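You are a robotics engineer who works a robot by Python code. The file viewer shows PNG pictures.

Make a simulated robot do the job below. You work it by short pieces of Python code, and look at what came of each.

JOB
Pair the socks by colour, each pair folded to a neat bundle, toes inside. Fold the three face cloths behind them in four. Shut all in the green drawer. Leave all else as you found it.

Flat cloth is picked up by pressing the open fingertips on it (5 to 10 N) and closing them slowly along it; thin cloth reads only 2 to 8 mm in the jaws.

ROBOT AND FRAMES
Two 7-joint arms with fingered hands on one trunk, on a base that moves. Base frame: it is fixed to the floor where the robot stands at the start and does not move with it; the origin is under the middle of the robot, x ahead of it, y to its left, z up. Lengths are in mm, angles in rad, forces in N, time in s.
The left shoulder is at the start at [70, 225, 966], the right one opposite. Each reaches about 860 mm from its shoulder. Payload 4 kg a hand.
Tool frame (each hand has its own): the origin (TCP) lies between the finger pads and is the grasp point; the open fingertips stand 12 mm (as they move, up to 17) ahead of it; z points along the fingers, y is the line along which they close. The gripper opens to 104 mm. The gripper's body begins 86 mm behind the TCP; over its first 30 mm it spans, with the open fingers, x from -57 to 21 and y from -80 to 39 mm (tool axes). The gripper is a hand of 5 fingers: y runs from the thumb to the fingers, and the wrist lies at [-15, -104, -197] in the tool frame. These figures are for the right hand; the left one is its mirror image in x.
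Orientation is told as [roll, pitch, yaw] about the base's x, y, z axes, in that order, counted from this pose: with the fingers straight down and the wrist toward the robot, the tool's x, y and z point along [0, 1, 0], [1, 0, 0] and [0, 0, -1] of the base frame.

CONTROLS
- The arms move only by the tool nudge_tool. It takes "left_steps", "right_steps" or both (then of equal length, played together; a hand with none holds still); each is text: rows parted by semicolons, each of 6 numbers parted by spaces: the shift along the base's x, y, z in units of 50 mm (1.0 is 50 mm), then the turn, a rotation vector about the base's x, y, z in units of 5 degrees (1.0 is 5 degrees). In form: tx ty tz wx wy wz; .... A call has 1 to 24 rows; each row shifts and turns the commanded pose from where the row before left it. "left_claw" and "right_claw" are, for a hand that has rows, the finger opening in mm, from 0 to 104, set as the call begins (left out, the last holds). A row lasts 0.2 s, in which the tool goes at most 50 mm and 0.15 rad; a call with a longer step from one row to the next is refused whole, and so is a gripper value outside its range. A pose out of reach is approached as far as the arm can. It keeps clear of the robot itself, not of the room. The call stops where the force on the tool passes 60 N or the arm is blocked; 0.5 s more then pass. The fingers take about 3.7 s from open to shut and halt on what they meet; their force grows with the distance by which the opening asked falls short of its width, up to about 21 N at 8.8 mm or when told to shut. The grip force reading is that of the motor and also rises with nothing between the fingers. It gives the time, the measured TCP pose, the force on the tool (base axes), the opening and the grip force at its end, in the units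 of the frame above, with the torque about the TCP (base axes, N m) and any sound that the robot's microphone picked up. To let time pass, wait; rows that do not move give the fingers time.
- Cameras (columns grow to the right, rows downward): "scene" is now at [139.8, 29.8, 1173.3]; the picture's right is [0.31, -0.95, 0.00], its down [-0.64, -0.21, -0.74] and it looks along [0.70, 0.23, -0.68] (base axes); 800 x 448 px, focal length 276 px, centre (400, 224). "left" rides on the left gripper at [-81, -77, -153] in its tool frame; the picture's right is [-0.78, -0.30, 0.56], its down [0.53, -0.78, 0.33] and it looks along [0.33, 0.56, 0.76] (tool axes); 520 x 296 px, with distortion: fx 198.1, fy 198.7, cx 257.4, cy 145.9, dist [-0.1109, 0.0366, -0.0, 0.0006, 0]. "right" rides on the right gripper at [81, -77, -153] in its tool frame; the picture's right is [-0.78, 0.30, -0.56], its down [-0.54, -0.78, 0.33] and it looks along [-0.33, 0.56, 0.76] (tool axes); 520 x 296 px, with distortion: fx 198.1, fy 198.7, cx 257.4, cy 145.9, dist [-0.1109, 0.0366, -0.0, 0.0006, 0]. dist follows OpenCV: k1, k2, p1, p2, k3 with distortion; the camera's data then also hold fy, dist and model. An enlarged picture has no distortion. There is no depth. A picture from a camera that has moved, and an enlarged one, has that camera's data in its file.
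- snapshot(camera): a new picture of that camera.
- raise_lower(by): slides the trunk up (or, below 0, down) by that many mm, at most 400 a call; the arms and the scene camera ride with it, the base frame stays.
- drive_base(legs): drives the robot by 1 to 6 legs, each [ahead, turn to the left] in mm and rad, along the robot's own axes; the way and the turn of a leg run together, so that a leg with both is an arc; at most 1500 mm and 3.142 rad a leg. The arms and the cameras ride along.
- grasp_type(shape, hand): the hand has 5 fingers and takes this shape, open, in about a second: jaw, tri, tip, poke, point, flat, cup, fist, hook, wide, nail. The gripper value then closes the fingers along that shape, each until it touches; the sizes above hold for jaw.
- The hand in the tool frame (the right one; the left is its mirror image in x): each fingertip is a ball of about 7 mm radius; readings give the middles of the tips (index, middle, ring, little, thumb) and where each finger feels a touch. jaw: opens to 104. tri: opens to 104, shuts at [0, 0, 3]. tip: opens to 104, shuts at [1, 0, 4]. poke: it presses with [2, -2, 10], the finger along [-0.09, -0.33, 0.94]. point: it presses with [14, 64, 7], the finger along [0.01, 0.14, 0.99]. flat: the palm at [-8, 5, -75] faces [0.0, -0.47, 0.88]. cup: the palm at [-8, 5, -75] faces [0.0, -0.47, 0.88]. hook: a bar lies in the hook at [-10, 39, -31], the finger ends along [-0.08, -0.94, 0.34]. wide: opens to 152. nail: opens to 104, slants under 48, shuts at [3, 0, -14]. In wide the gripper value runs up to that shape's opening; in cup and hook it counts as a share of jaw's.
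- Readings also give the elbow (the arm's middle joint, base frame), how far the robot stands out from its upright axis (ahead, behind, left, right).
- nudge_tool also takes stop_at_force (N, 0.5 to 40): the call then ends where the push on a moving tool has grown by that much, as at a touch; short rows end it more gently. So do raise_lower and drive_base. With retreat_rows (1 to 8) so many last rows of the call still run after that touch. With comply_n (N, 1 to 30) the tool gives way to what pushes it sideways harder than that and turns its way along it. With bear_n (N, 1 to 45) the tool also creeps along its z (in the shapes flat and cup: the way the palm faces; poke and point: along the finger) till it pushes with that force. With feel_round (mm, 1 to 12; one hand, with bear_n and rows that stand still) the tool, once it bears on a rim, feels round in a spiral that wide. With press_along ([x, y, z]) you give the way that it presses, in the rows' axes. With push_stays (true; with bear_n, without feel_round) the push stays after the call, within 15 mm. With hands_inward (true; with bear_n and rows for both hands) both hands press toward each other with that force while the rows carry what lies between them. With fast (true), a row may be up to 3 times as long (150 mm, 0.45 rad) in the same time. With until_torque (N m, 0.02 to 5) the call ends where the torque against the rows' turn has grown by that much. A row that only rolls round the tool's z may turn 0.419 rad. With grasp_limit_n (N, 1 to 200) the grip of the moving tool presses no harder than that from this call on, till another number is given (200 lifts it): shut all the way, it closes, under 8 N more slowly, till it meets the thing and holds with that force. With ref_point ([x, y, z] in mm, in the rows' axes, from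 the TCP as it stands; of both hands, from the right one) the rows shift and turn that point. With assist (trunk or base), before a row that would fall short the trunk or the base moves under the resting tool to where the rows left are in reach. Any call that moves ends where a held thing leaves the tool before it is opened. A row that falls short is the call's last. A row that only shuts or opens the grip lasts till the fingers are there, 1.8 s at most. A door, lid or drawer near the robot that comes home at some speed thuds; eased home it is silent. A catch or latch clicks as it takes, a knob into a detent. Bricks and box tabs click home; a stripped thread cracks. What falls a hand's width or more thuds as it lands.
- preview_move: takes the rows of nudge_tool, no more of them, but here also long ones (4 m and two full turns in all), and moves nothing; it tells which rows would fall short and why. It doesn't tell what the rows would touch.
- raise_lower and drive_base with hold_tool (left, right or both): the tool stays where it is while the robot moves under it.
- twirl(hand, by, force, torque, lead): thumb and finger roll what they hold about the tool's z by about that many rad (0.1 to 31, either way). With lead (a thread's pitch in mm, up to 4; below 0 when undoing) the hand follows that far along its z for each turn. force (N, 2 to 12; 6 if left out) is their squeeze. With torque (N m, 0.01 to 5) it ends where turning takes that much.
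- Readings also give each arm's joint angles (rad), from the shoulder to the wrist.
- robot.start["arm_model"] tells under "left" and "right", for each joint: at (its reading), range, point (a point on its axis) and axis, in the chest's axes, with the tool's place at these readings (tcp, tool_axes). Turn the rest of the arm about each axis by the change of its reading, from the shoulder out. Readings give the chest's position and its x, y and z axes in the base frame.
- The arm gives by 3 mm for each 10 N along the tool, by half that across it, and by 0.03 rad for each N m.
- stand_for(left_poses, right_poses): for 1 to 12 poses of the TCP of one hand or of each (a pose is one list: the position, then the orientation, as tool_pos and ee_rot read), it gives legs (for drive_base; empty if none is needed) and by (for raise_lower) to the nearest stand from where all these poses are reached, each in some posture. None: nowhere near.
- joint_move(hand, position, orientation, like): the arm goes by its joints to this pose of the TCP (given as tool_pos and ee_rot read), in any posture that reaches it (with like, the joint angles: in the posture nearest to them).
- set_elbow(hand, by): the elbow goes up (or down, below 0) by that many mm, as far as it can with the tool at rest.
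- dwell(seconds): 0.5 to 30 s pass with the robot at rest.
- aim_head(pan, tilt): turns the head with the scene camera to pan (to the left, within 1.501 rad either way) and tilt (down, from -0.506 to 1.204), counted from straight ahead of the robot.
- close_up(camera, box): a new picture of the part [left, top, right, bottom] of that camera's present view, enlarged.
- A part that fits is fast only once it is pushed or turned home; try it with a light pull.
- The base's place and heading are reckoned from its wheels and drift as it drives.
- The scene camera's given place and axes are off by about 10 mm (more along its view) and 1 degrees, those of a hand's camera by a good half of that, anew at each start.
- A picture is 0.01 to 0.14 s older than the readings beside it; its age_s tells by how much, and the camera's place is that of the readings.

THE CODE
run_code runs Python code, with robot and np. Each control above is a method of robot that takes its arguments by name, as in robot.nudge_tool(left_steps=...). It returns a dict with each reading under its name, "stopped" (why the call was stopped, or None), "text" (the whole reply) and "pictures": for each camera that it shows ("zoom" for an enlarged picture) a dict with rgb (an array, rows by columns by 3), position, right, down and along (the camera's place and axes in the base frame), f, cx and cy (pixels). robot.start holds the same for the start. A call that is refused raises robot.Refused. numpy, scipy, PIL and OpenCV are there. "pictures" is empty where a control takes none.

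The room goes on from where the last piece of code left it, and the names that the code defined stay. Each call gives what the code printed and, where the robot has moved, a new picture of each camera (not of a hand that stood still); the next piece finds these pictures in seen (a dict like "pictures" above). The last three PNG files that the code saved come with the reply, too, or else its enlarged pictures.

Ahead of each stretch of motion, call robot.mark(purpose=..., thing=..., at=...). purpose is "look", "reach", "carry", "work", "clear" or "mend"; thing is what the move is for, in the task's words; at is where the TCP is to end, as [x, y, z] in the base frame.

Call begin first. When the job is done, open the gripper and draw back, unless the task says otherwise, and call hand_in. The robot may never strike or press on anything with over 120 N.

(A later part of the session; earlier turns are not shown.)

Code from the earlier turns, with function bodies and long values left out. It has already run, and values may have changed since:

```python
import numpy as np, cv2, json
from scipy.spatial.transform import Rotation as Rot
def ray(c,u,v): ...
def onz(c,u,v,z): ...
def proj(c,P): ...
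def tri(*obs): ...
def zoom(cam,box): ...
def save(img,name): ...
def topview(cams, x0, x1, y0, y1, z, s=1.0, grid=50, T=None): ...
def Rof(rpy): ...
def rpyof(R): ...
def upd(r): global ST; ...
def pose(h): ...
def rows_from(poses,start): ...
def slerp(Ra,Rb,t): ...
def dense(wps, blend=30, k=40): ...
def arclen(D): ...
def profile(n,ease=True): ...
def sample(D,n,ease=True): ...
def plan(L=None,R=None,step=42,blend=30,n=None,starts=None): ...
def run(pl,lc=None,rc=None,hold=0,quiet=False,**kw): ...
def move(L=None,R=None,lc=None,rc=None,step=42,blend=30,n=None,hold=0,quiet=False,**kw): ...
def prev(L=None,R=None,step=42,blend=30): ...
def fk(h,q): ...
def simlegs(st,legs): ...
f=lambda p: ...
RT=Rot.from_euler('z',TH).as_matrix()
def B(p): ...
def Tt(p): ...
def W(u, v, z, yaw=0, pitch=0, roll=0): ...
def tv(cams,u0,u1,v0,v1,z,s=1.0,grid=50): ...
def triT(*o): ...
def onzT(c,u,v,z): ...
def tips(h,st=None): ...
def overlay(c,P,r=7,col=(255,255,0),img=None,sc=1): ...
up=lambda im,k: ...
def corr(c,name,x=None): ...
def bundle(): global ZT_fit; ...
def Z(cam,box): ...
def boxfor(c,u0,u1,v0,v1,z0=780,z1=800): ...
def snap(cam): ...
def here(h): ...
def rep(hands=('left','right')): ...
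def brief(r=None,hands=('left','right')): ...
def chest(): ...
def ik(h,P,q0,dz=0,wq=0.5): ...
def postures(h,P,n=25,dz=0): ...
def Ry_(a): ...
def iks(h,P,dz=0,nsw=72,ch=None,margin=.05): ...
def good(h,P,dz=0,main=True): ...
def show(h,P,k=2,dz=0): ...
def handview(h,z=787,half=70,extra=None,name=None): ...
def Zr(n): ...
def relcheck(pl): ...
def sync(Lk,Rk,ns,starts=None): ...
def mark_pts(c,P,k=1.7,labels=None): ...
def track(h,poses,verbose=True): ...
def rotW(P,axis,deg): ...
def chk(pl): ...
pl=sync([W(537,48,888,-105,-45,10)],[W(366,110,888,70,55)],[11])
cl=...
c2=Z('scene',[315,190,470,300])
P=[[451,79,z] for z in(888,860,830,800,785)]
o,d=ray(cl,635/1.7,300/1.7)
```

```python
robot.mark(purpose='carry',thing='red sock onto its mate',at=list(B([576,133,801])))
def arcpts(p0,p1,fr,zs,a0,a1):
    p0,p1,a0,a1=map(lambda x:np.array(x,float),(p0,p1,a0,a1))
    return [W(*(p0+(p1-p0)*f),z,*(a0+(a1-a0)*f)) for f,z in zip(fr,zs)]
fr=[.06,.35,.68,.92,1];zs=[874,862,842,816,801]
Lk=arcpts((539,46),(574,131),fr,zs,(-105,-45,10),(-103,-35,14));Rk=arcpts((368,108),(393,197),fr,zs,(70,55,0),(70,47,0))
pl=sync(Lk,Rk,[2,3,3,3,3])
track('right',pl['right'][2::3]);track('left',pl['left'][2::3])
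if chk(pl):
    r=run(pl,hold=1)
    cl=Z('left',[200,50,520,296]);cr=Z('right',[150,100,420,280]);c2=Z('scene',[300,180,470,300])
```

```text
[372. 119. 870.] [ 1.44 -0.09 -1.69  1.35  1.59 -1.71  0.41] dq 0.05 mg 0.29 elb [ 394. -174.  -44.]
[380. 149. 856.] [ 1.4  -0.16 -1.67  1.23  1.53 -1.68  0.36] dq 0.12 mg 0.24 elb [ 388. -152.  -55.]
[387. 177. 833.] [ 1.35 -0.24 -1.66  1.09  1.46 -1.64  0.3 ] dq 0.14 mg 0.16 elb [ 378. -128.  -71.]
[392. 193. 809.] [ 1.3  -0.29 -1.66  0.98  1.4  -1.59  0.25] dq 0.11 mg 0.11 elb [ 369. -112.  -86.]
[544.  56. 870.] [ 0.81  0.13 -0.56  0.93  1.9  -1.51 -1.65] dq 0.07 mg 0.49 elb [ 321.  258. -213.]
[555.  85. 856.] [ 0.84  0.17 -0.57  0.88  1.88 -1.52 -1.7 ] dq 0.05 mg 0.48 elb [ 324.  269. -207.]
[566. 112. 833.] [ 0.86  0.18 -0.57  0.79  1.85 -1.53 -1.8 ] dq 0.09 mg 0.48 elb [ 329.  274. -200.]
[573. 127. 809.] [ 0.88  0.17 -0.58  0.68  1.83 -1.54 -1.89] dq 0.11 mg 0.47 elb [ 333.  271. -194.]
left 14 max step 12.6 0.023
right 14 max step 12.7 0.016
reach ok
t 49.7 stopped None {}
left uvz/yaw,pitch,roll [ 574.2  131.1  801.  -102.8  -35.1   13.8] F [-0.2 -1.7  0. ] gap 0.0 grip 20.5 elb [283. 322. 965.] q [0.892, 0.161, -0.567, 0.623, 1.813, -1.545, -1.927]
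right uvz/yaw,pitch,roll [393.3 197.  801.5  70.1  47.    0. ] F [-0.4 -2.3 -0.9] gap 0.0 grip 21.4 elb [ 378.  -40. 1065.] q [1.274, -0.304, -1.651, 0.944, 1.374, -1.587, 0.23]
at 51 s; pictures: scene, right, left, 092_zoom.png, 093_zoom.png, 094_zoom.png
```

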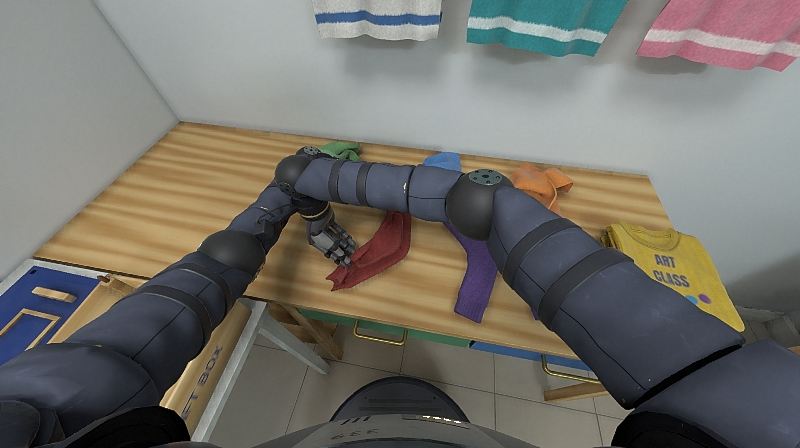

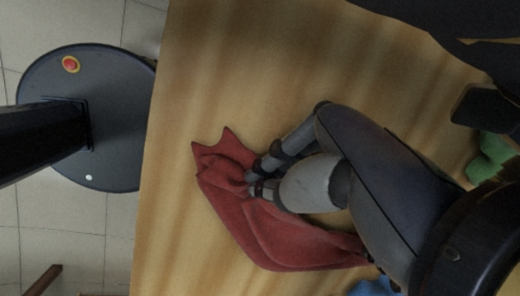

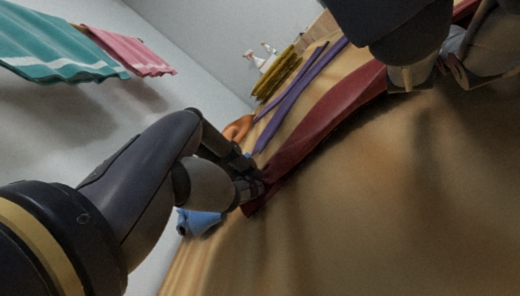

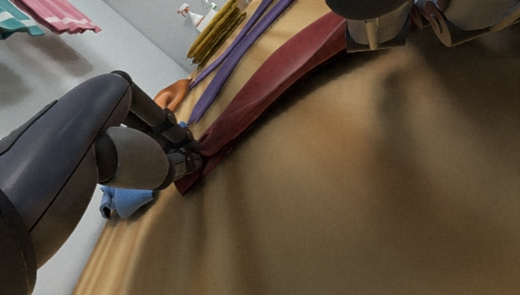

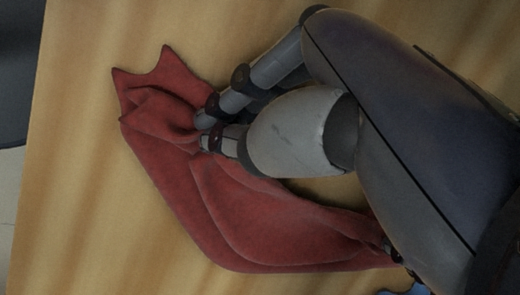

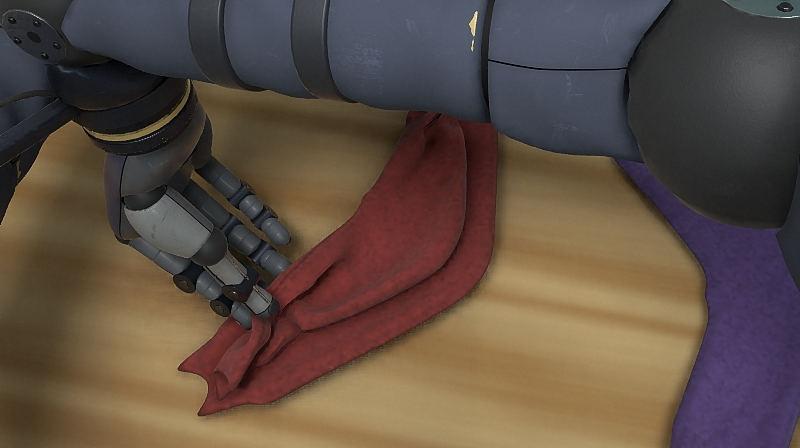

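```python
cr=Z('right',[180,120,300,225]);c2=Z('scene',[320,245,390,295]);cl=Z('left',[210,130,330,230])
```

```text
at 54 s; pictures: 096_zoom.png, 097_zoom.png, 098_zoom.png
```

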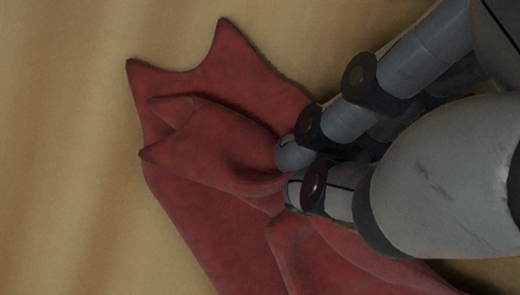

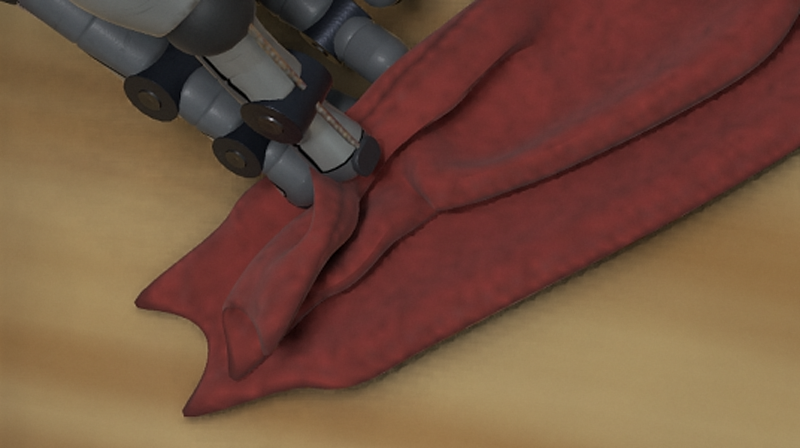

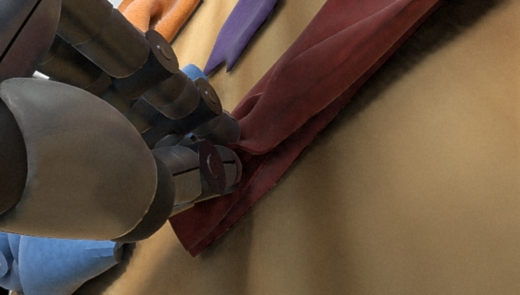

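```python
robot.mark(purpose='carry',thing='red sock onto its mate',at=list(B([571,122,801])))
r=run(sync([W(571,122,802,-103,-35,14)],[W(389,188,803,70,47)],[3]),quiet=True)
robot.mark(purpose='clear',thing='red sock',at=list(B([570,200,900])))
pl=sync([W(572,124,808,-103,-35,14),W(578,144,818,-103,-32,14),W(565,215,900,-90,-10,5)],[W(390,190,810,70,47),W(398,210,820,70,42),W(385,200,900,62,12)],[4,3,6])
if chk(pl):
    r=run(pl,lc=26,rc=26)
    cl=Z('left',[200,50,520,296]);cr=Z('right',[150,100,420,280]);c2=Z('scene',[300,180,470,300])
```

```text
left 13 max step 25.1 0.104
right 13 max step 19.0 0.125
reach ok
t 58.6 stopped None {}
left uvz/yaw,pitch,roll [565.4 214.9 900.3 -90.2 -10.    4.9] F [0.  0.3 0.4] gap 27.9 grip 0.2 elb [ 267.  406. 1005.] q [1.0, 0.436, -0.703, 1.183, 1.616, -1.534, -1.267]
right uvz/yaw,pitch,roll [385.4 200.1 900.3  61.8  11.9   0.3] F [ 0.7 -0.5  0. ] gap 25.5 grip 0.1 elb [ 430. -166. 1092.] q [1.37, 0.105, -1.501, 1.77, 1.084, -1.333, 0.775]
at 59 s; pictures: scene, right, left, 102_zoom.png, 103_zoom.png, 104_zoom.png
```

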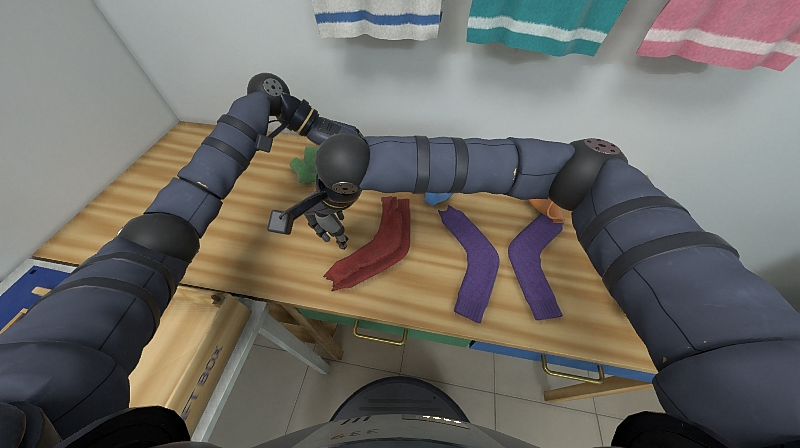

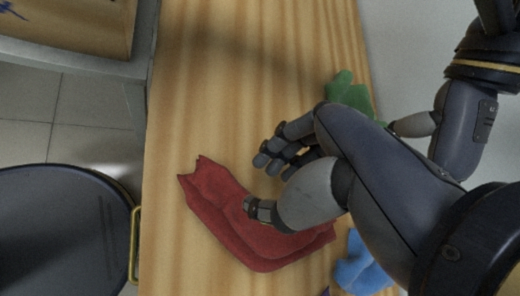

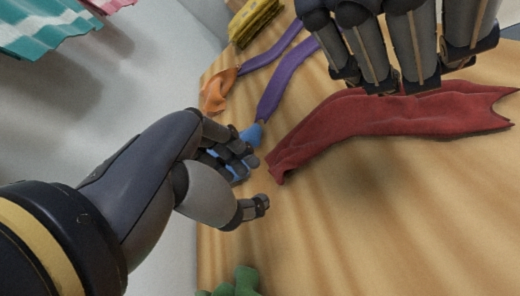

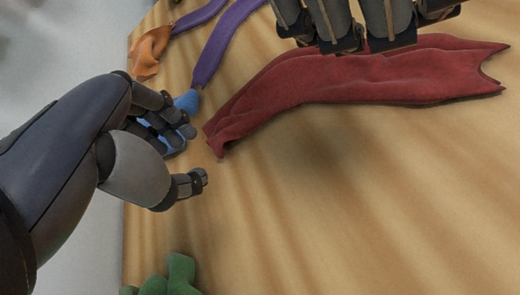

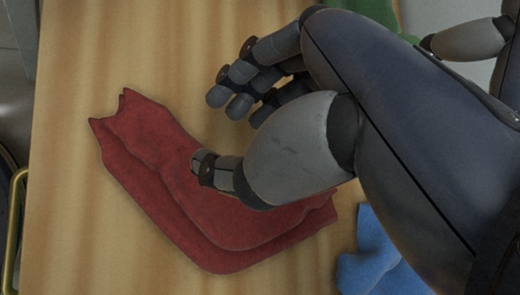

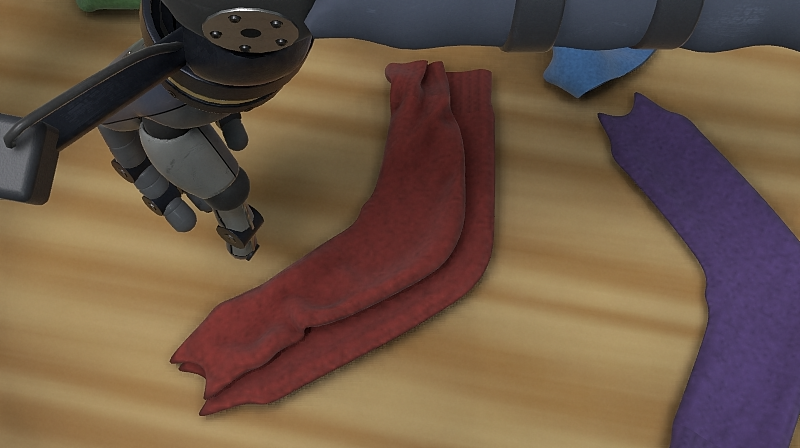

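```python
c3=Z('scene',[365,185,425,235]);cl2=Z('left',[235,120,345,200])
save(tv([c2],300,660,30,300,788,s=2.4,grid=25),'top.png')
```

```text
at 59 s; pictures: top.png
```

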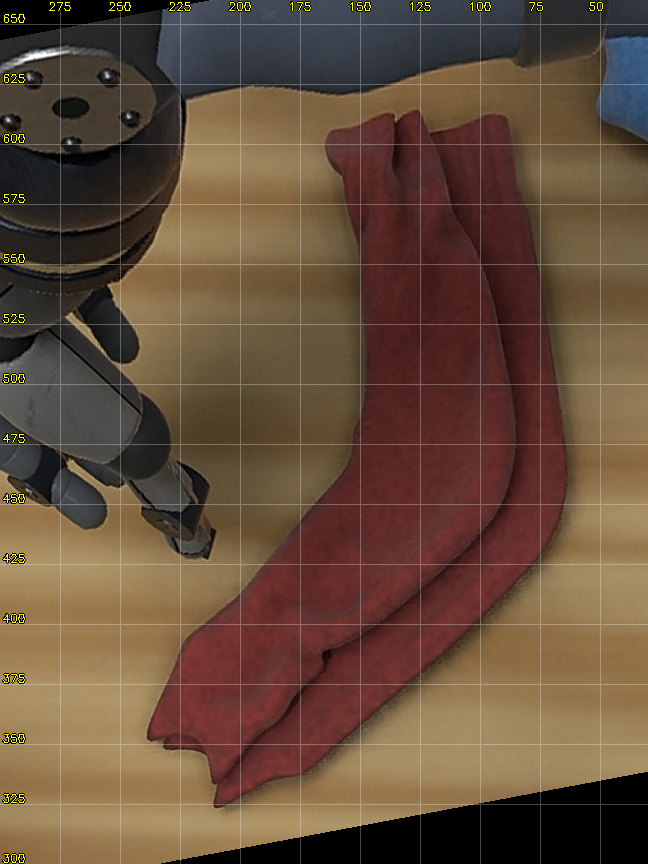

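```python
save(np.vstack([c3['rgb'],cv2.resize(cl2['rgb'],(800,454),interpolation=cv2.INTER_CUBIC)]),'a.png')
print('heel top',triT((c2,447,262),(cr,243,249)),'heel low',triT((c2,480,283),(cr,228,274)))
```

```text
heel top (array([453.1,  90.6, 803.1]), [10.9, 10.9]) heel low (array([446.4,  67.8, 791.2]), [8.5, 8.5])
at 59 s; pictures: a.png
```

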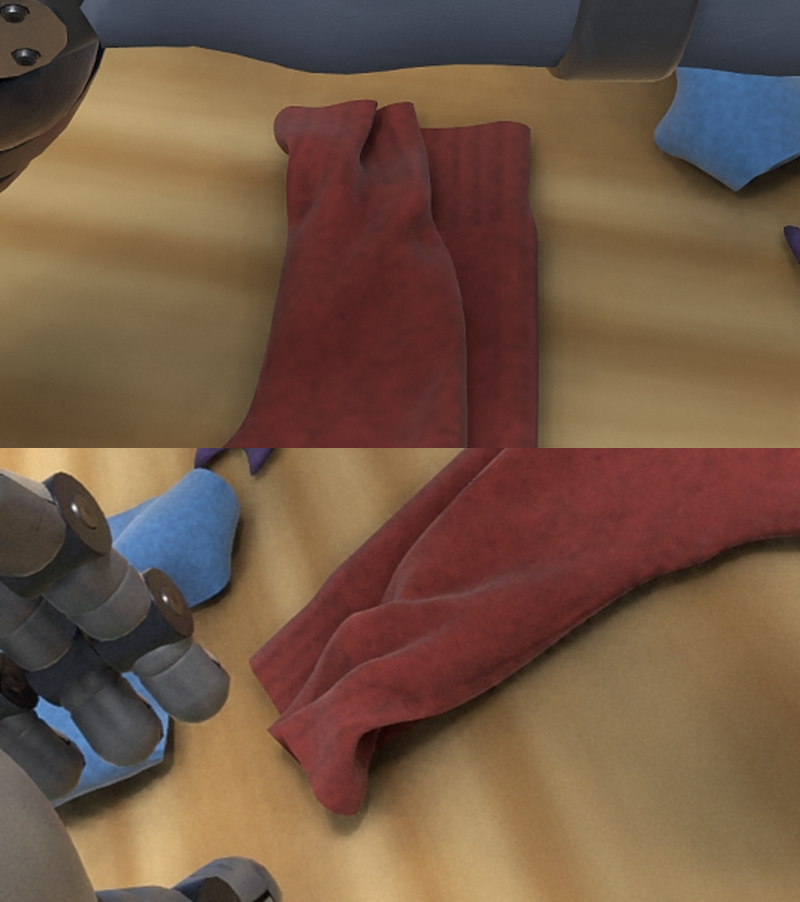

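```python
robot.mark(purpose='work',thing='red socks squared',at=list(B([548,111,793])))
pl=sync([W(550,116,850,-86),W(548,111,812,-86),W(548,111,793,-86)],[W(398,160,850,44),W(400,156,812,42),W(400,156,793,42)],[8,3,3])
if chk(pl):
    r=run(pl,lc=92,rc=92,hold=1)
    cl=Z('left',[170,80,450,280]);cr=Z('right',[100,90,380,280])
    r=upd(robot.nudge_tool(left_steps=Zr(1),right_steps=Zr(1),left_claw=58,right_claw=58));brief(r)
    cl2=Z('left',[170,80,450,280]);cr2=Z('right',[100,90,380,280])
    save(np.vstack([np.hstack([cl['rgb'],cr['rgb']]),np.hstack([cl2['rgb'],cr2['rgb']])]),'a.png')
```

```text
left 14 max step 19.5 0.038
right 14 max step 14.5 0.066
reach ok
t 61.8 stopped None {}
left uvz/yaw,pitch,roll [548.  111.2 792.6 -85.9   0.1  -0.1] F [-0.6 -2.2  1. ] gap 92.5 grip 0.0 elb [274. 346. 967.] q [0.906, 0.253, -0.899, 1.187, 1.351, -1.351, -1.045]
right uvz/yaw,pitch,roll [400.2 155.8 792.3  42.3   0.   -0.1] F [-0.2 -0.7  0.3] gap 91.0 grip 0.1 elb [ 408. -225. 1018.] q [1.133, 0.271, -1.686, 1.927, 0.483, -1.265, 1.251]
t 63.3 stopped None {}
left uvz/yaw,pitch,roll [548.2 111.2 793.  -85.8   0.1  -0.1] F [-0.7 -2.2  1. ] gap 57.4 grip 0.0 elb [274. 346. 967.] q [0.906, 0.253, -0.897, 1.187, 1.351, -1.351, -1.045]
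right uvz/yaw,pitch,roll [400.2 155.8 792.5  42.3   0.   -0.1] F [-0.2 -0.6  0.4] gap 57.4 grip 0.1 elb [ 408. -225. 1018.] q [1.133, 0.272, -1.686, 1.929, 0.483, -1.265, 1.251]
at 63 s; pictures: scene, right, left, a.png
```

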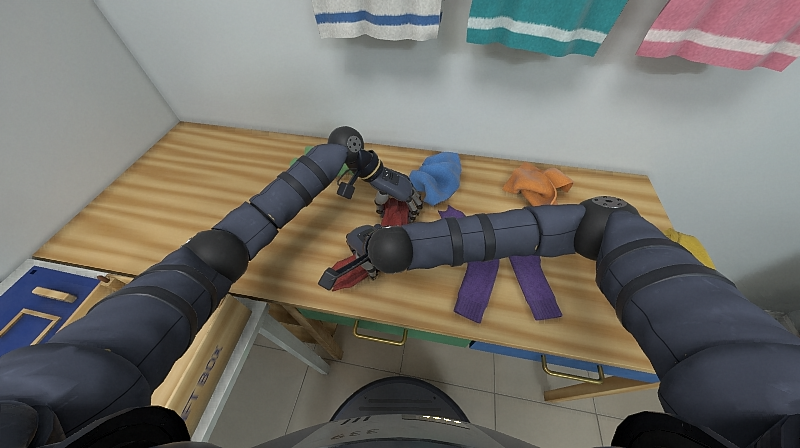

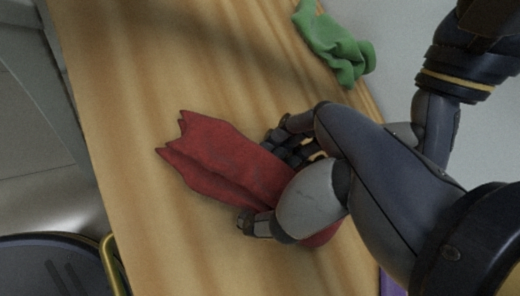

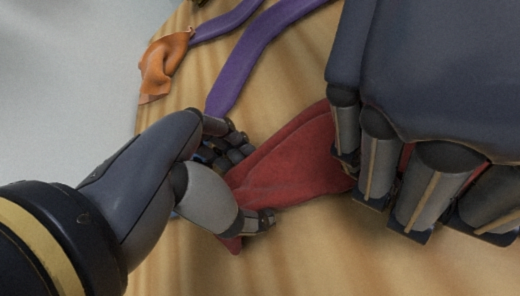

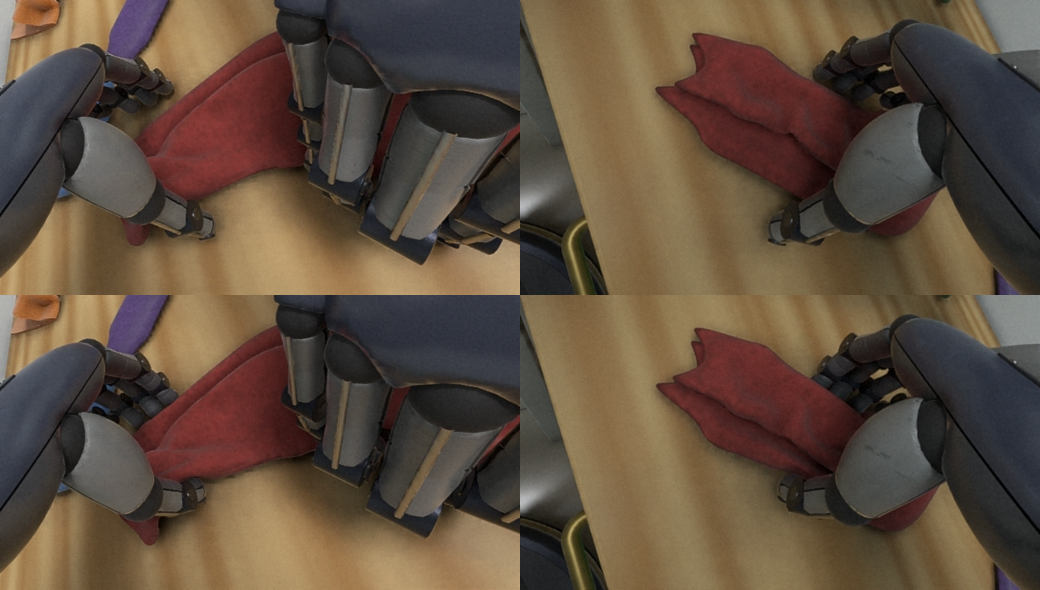

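```python
robot.mark(purpose='clear',thing='red socks',at=list(B([548,111,840])))
r=run(sync([W(548,112,800,-86),W(545,118,840,-84)],[W(400,156,800,42),W(402,148,850,42)],[2,3]),lc=72,rc=72,quiet=True)
robot.mark(purpose='reach',thing='red socks toes',at=list(B([352,212,835])))
pl=sync([W(490,200,880,-70),W(352,212,835,-48)],[W(430,-40,930,35),W(450,-260,950,25)],[6,8])
if chk(pl):
    r=run(pl,lc=42,rc=72,hold=1)
    c=snap('scene');c2=Z('scene',[300,180,470,300]);a,cl=handview('left',half=60)
    save(np.hstack([tv([c2],300,660,30,300,788,s=2.2,grid=25),tv([snap('left')],300,660,30,300,788,s=2.2,grid=25)]),'top.png');save(a,'a.png')
```

```text
left 14 max step 24.6 0.064
right 14 max step 45.5 0.029
reach ok
t 68.0 stopped None {}
left uvz/yaw,pitch,roll [352.2 212.2 835.  -48.1  -0.1   0. ] F [-0.3 -0.1  0.5] gap 42.2 grip 0.0 elb [ 69. 508. 976.] q [0.38, 0.958, -0.677, 2.297, 1.03, -1.138, -0.04]
right uvz/yaw,pitch,roll [ 449.9 -259.5  950.    25.2    0.2    0.2] F [-0.6  0.7 -0.1] gap 72.4 grip 0.1 elb [ 144. -538. 1167.] q [1.293, 1.709, -1.347, 2.379, 1.255, -0.929, 0.525]
at 68 s; pictures: scene, right, left, top.png, a.png
```

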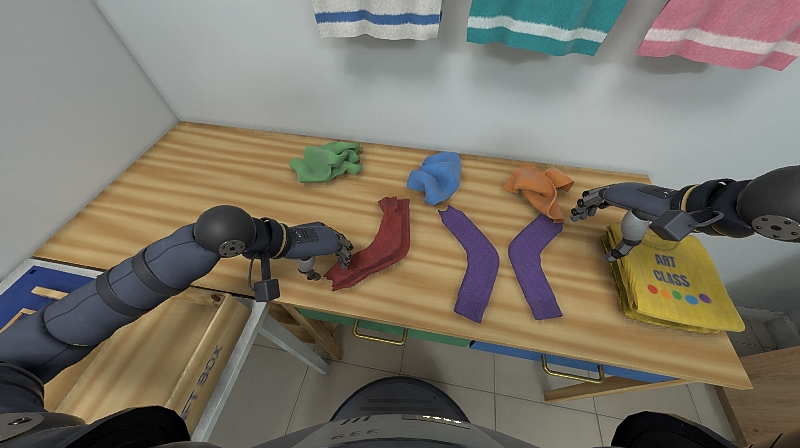

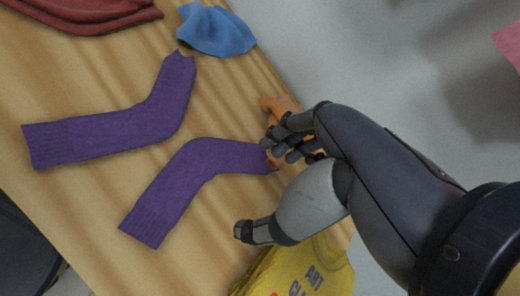

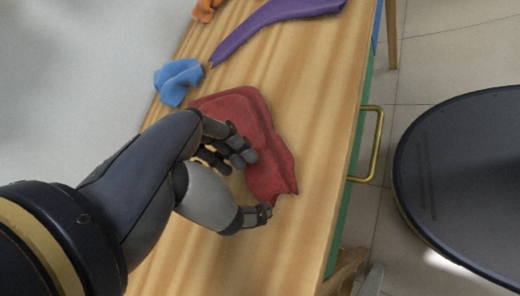

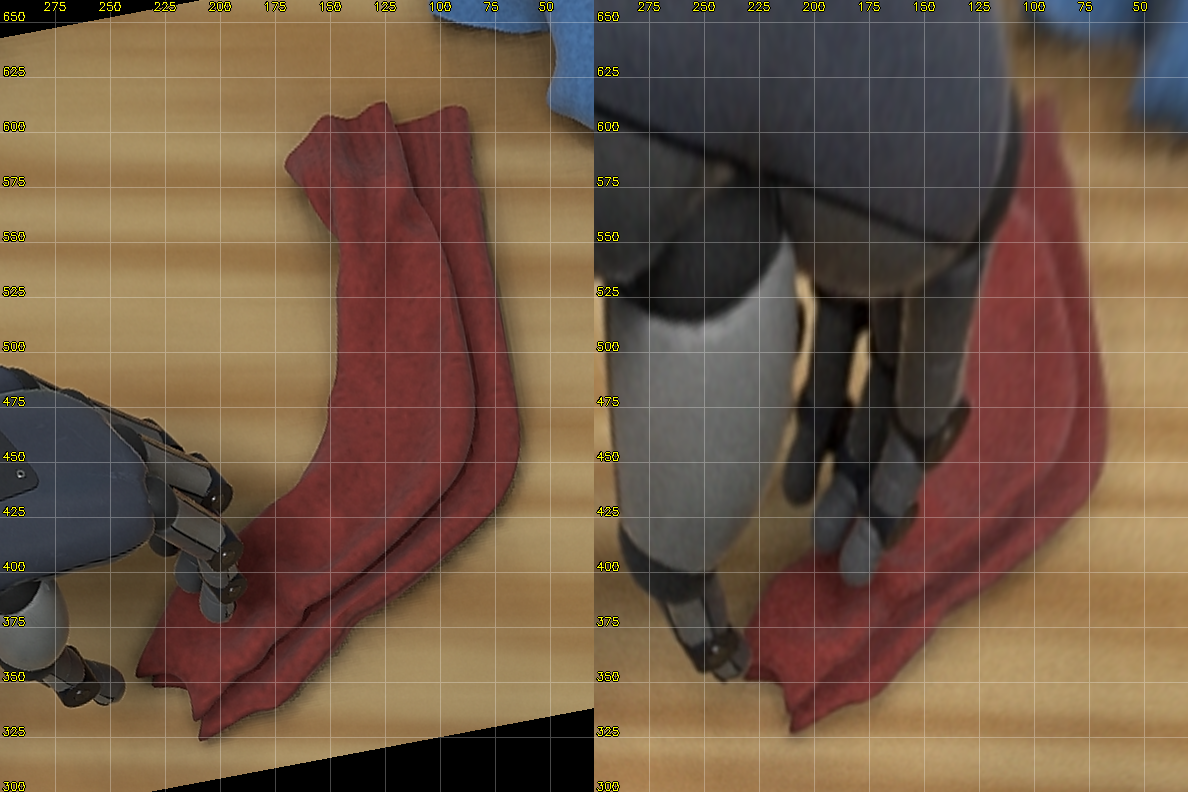

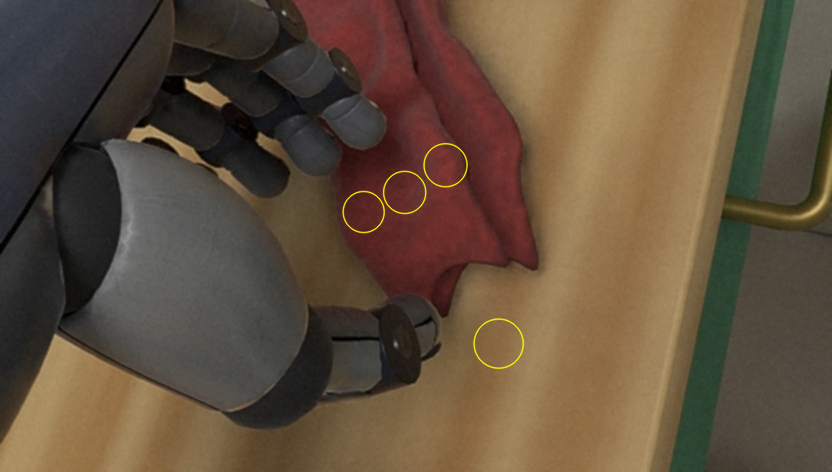

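```python
def pinch(spec,force=7,follow=True,view=True,zc=796.5,pre=5,stepdown=16):
    # spec: hand -> dict(u,v,yaw,pitch,gap,on) ; on='fingers'|'thumb'|None : the side that stands on the cloth stays put
    L=[W(spec['left']['u'],spec['left']['v'],spec['left'].get('z',zc),spec['left']['yaw'],spec['left'].get('pitch',0),spec['left'].get('roll',0))] if 'left' in spec else None
    R=[W(spec['right']['u'],spec['right']['v'],spec['right'].get('z',zc),spec['right']['yaw'],spec['right'].get('pitch',0),spec['right'].get('roll',0))] if 'right' in spec else None
    move(L=L,R=R,step=stepdown,quiet=True,lc=spec.get('left',{}).get('gap'),rc=spec.get('right',{}).get('gap'))
    r=upd(robot.nudge_tool(**{h+'_steps':Zr(pre) for h in spec},bear_n=force));brief(r,list(spec))
    ims=[handview(h,half=50)[1]['rgb'] for h in spec] if view else []
    n=int(np.ceil(max(s['gap'] for s in spec.values())/5.6))+1;a={}
    for h,s in spec.items():
        sg={'fingers':1,'thumb':-1,None:0}[s.get('on')]*s.get('k',1)
        d=RT@np.array([np.cos(np.radians(s['yaw'])),np.sin(np.radians(s['yaw'])),0]);tot=(s['gap']-4)/2
        x=np.minimum(np.arange(n+1)*2.8,tot)*sg
        a[h+'_steps']='; '.join('%.4f %.4f 0 0 0 0'%tuple(d[:2]*dx/50) for dx in np.diff(x));a[h+'_claw']=0
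    r=upd(robot.nudge_tool(**a,bear_n=force));brief(r,list(spec))
    for h in spec:
        t=np.array(r[h+'_fingertips']);print(h,t.tolist(),'idx-thumb',np.linalg.norm(t[0]-t[4]).round(1),'mid-thumb',np.linalg.norm(t[1]-t[4]).round(1))
    if view:
        ims2=[handview(h,half=50)[1]['rgb'] for h in spec]
        im=np.vstack([np.hstack(ims),np.hstack(ims2)]);save(up(im,1.5) if len(spec)==1 else im,'a.png')
robot.mark(purpose='reach',thing='red socks toes',at=list(B([353,205,793])))
pinch({'left':dict(u=353,v=205,yaw=-48,pitch=-3,gap=42,on='fingers',z=799)})
```

```text
t 70.4 stopped None {'left_touch': [None, None, None, None, [-4.3, -33.5, 12.2]]}
left uvz/yaw,pitch,roll [353.6 204.6 793.8 -48.2  -3.1   0. ] F [-0.7  0.4  5.3] gap 42.2 grip 0.0 elb [ 52. 501. 963.] q [0.276, 0.941, -0.709, 2.231, 0.949, -0.986, -0.103]
t 72.7 stopped None {}
left uvz/yaw,pitch,roll [367.2 189.2 794.4 -48.1  -3.5   0.1] F [-0.2 -0.7  7.7] gap 0.0 grip 21.0 elb [ 68. 488. 949.] q [0.318, 0.871, -0.733, 2.203, 0.916, -1.025, -0.087]
left [[-6.0, 4.2, 3.7], [11.4, 3.7, 4.2], [28.2, 0.3, 0.1], [42.6, 2.5, -12.4], [1.0, -9.8, 4.5]] idx-thumb 15.7 mid-thumb 17.0
at 73 s; pictures: scene, left, a.png
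```

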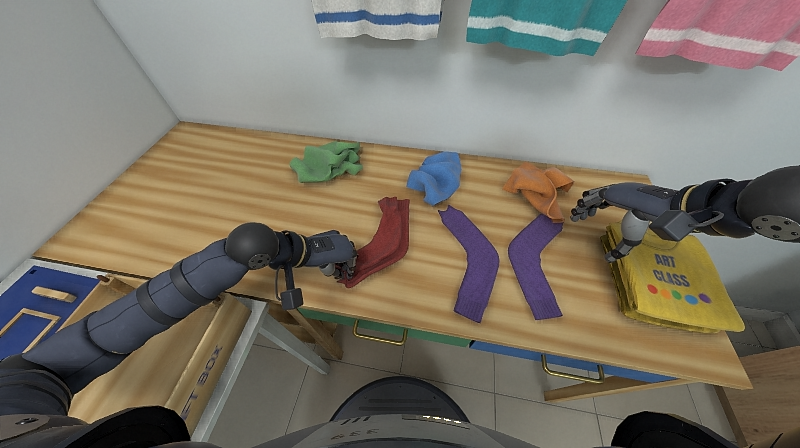

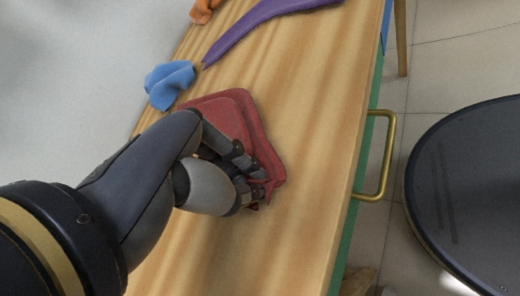

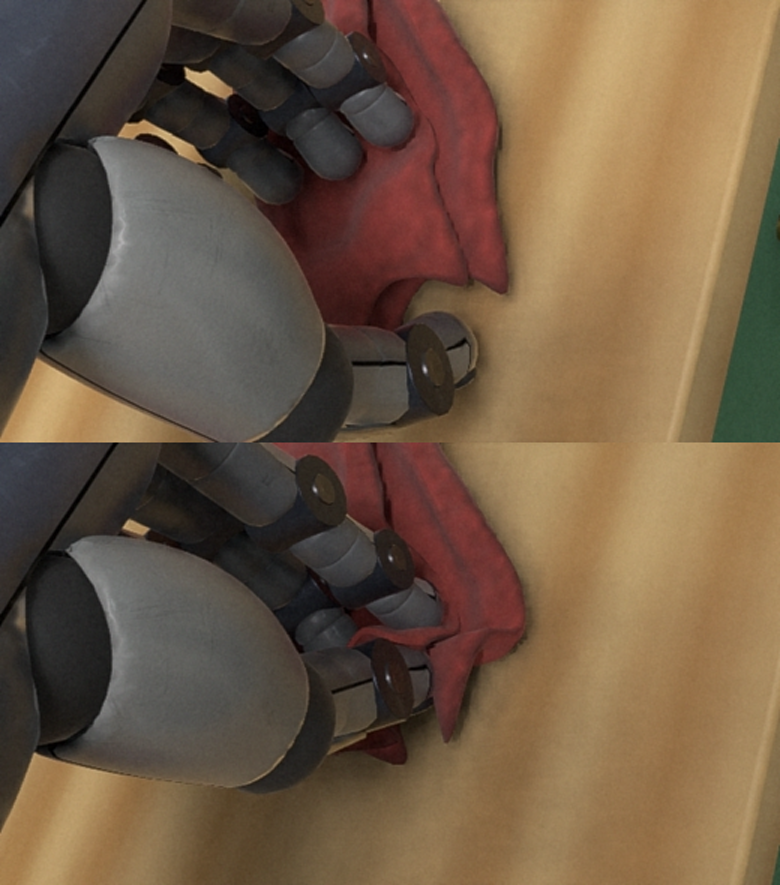

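```python
robot.mark(purpose='work',thing='red socks toes folded in',at=list(B([432,132,810])))
pl=sync([W(372,184,818,-48,2),W(392,166,840,-45,22)],None,[3,4])
if chk(pl):
    r=run(pl,hold=1);print(r['left_fingertips'])
    cl=Z('left',[190,120,350,250]);c2=Z('scene',[315,220,425,300]);cr=Z('right',[0,0,170,96])
```

```text
left 7 max step 11.5 0.118
reach ok
t 74.7 stopped None {}
left uvz/yaw,pitch,roll [390.2 167.1 835.9 -45.   22.7  -0.2] F [-0.3 -0.5  0.1] gap 0.0 grip 21.4 elb [206. 421. 949.] q [0.747, 0.529, -0.918, 2.025, 0.935, -1.719, 0.162]
[[-7.2, 4.1, 4.6], [11.0, 2.1, 3.4], [28.2, 0.3, 0.1], [42.6, 2.5, -12.4], [0.3, -9.7, 2.7]]
at 75 s; pictures: scene, left, 135_zoom.png, 136_zoom.png, 137_zoom.png
```

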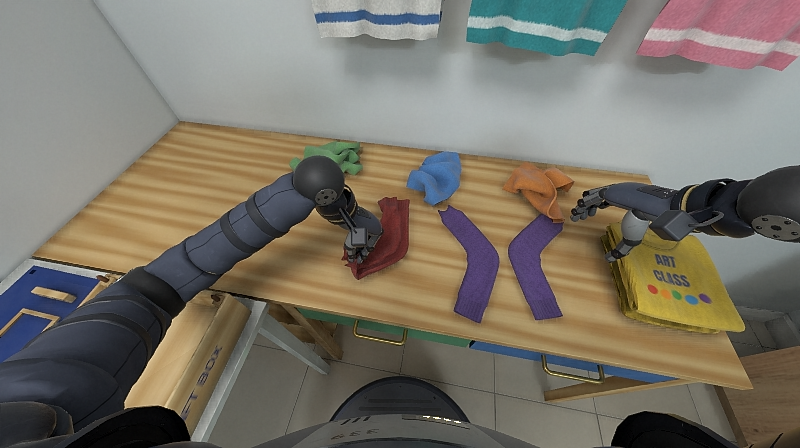

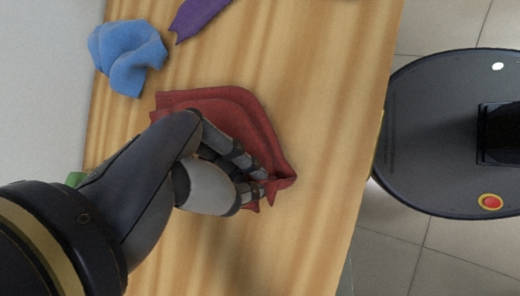

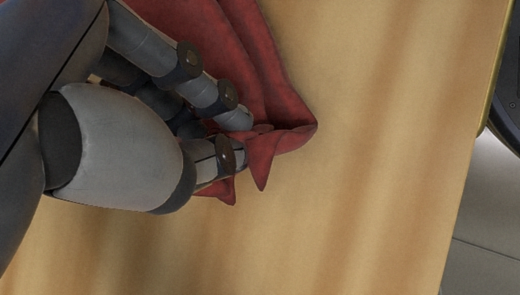

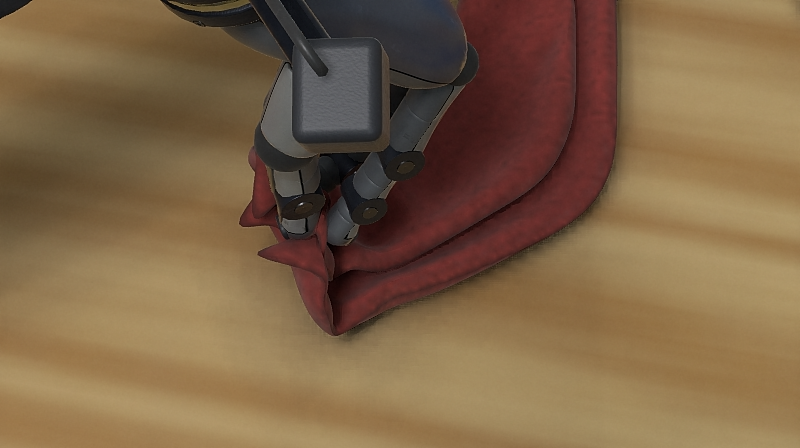

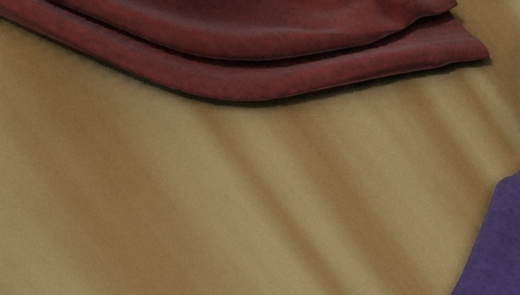

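```python
pl=sync([W(416,146,836,-40,42),W(438,130,812,-38,55)],None,[4,5])
track('left',pl['left'][2::3])
if chk(pl):
    r=run(pl,hold=1);print(r['left_fingertips'])
    cl=Z('left',[190,120,380,260]);c2=Z('scene',[325,200,445,290]);cr=Z('right',[0,0,170,96])
```

```text
[409. 152. 836.] [ 0.91  0.35 -1.05  1.76  0.98 -1.89  0.25] dq 0.26 mg 0.12 elb [ 325.  323. -187.]
[428. 137. 828.] [ 0.99  0.19 -1.12  1.46  1.   -1.98  0.23] dq 0.3 mg 0.02 elb [ 348.  269. -173.]
[438. 130. 812.] [ 1.03  0.1  -1.19  1.26  1.02 -1.98  0.19] dq 0.2 mg 0.03 elb [ 357.  240. -164.]
left 9 max step 11.0 0.116
reach ok
t 77.1 stopped None {}
left uvz/yaw,pitch,roll [438.3 130.1 811.3 -37.9  54.7   0.1] F [-1.4 -1.1  2. ] gap 0.0 grip 21.5 elb [ 324.  314. 1031.] q [1.169, 0.141, -1.421, 1.258, 1.244, -1.829, 0.264]
[[-7.2, 4.1, 4.6], [11.0, 2.1, 3.4], [28.2, 0.3, 0.1], [42.6, 2.5, -12.4], [-0.4, -8.9, 2.8]]
at 77 s; pictures: scene, left, 141_zoom.png, 142_zoom.png, 143_zoom.png
```

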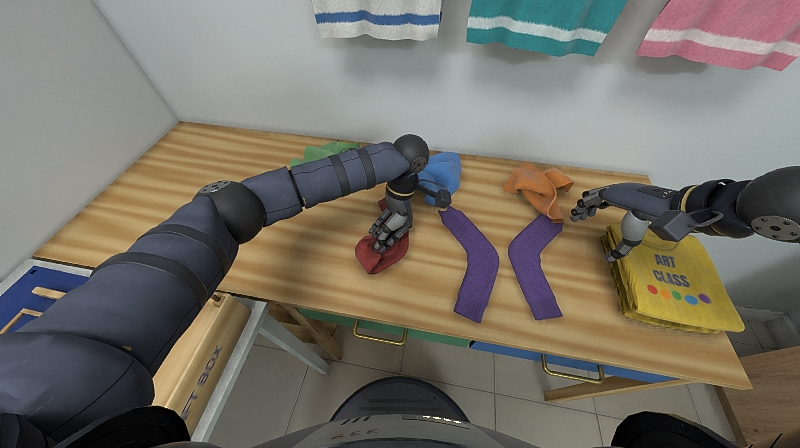

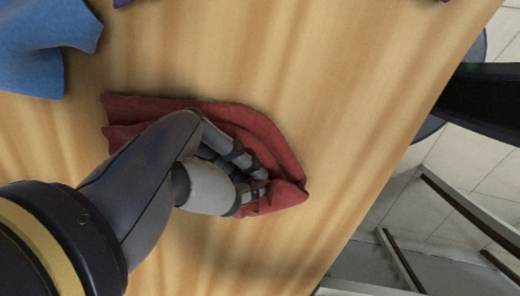

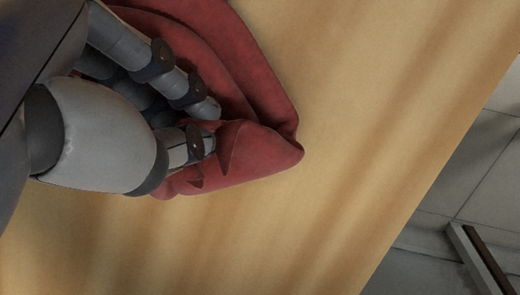

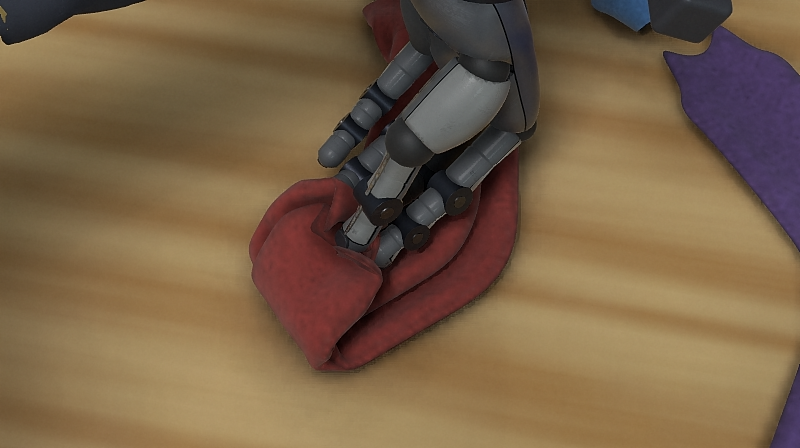

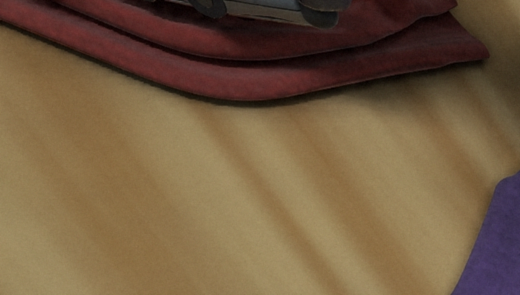

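```python
r=run(sync([W(447,124,811,-37,55)],None,[2]),quiet=True)
robot.mark(purpose='clear',thing='red socks toes',at=list(B([520,110,860])))
pl=sync([W(450,122,816,-37,55),W(474,108,824,-35,50),W(520,110,865,-25,25)],None,[3,3,5])
if chk(pl):
    r=run(pl,lc=18,hold=2)
    cl=Z('left',[150,80,450,280]);c2=Z('scene',[325,200,445,290])
```

```text
left 11 max step 16.1 0.128
reach ok
t 80.6 stopped None {}
left uvz/yaw,pitch,roll [520.5 110.5 864.6 -24.7  25.1   0.1] F [ 0.9 -0.6 -0.6] gap 18.8 grip 0.1 elb [ 316.  364. 1058.] q [1.246, 0.295, -1.314, 1.461, 1.141, -1.506, 0.494]
at 81 s; pictures: scene, left, 148_zoom.png, 149_zoom.png
```

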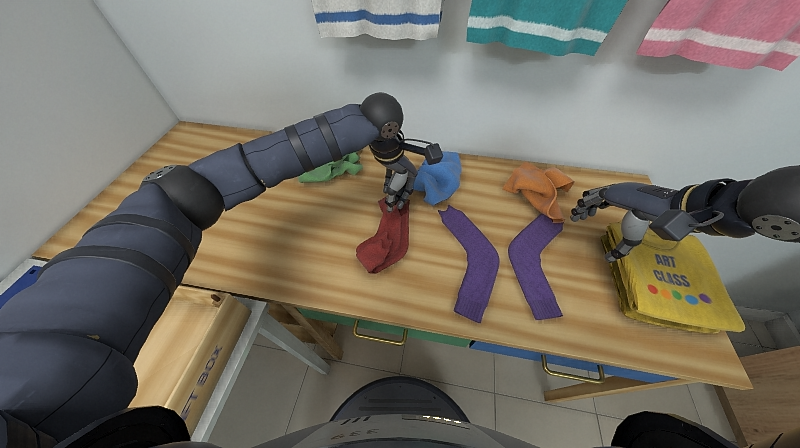

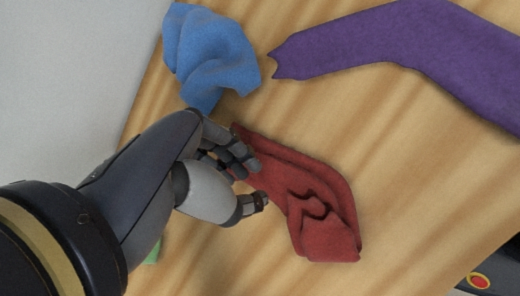

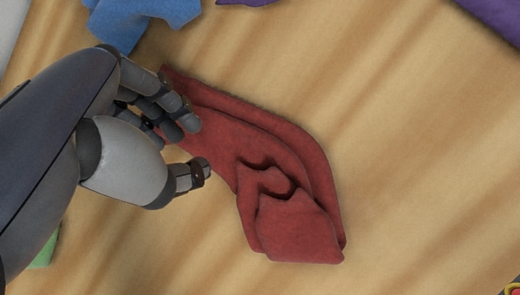

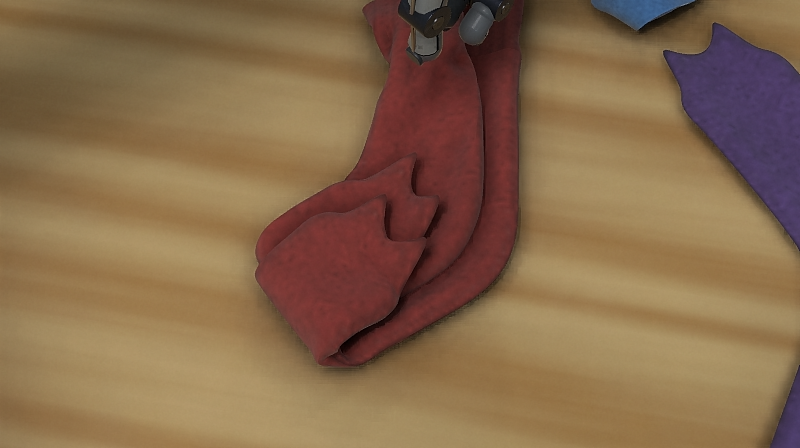

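```python
print('spike a',triT((c2,413,156),(cl,237,156)),'spike b',triT((c2,438,199),(cl,272,157)),'out a',triT((c2,384,198),(cl,260,194)),'out b',triT((c2,426,240),(cl,300,187)))
print('fold ends',triT((c2,322,366),(cl,343,261)),triT((c2,256,272),(cl,272,260)))
robot.mark(purpose='reach',thing='red socks cuffs',at=list(B([596,126,835])))
pl=sync([W(596,126,835,2,3)],None,[8])
if chk(pl):
    r=run(pl,lc=42,hold=1)
    a,cl=handview('left',half=60);c2=Z('scene',[325,190,465,290])
    save(np.hstack([tv([c2],350,660,30,250,790,s=2.4,grid=25),tv([snap('left')],350,660,30,250,790,s=2.4,grid=25)]),'top.png');save(a,'a.png')
```

```text
spike a (array([496.1, 123.1, 788.6]), [1.2, 1.2]) spike b (array([470.3, 103.9, 793.8]), [2.4, 2.4]) out a (array([460.6, 130.8, 804.6]), [1.1, 1.1]) out b (array([439.8, 105.2, 807.2]), [0.1, 0.1])
fold ends (array([377.4, 140.2, 790.1]), [0.2, 0.2]) (array([418.4, 182.2, 789.3]), [0.0, 0.0])
left 8 max step 15.2 0.111
reach ok
t 82.7 stopped None {}
left uvz/yaw,pitch,roll [595.5 126.6 835.5   2.3   2.7   0. ] F [ 0.5 -0.7 -1.1] gap 42.0 grip 0.1 elb [ 300.  375. 1029.] q [1.147, 0.339, -1.337, 1.503, 0.663, -1.29, 1.028]
at 83 s; pictures: scene, left, top.png, a.png
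```

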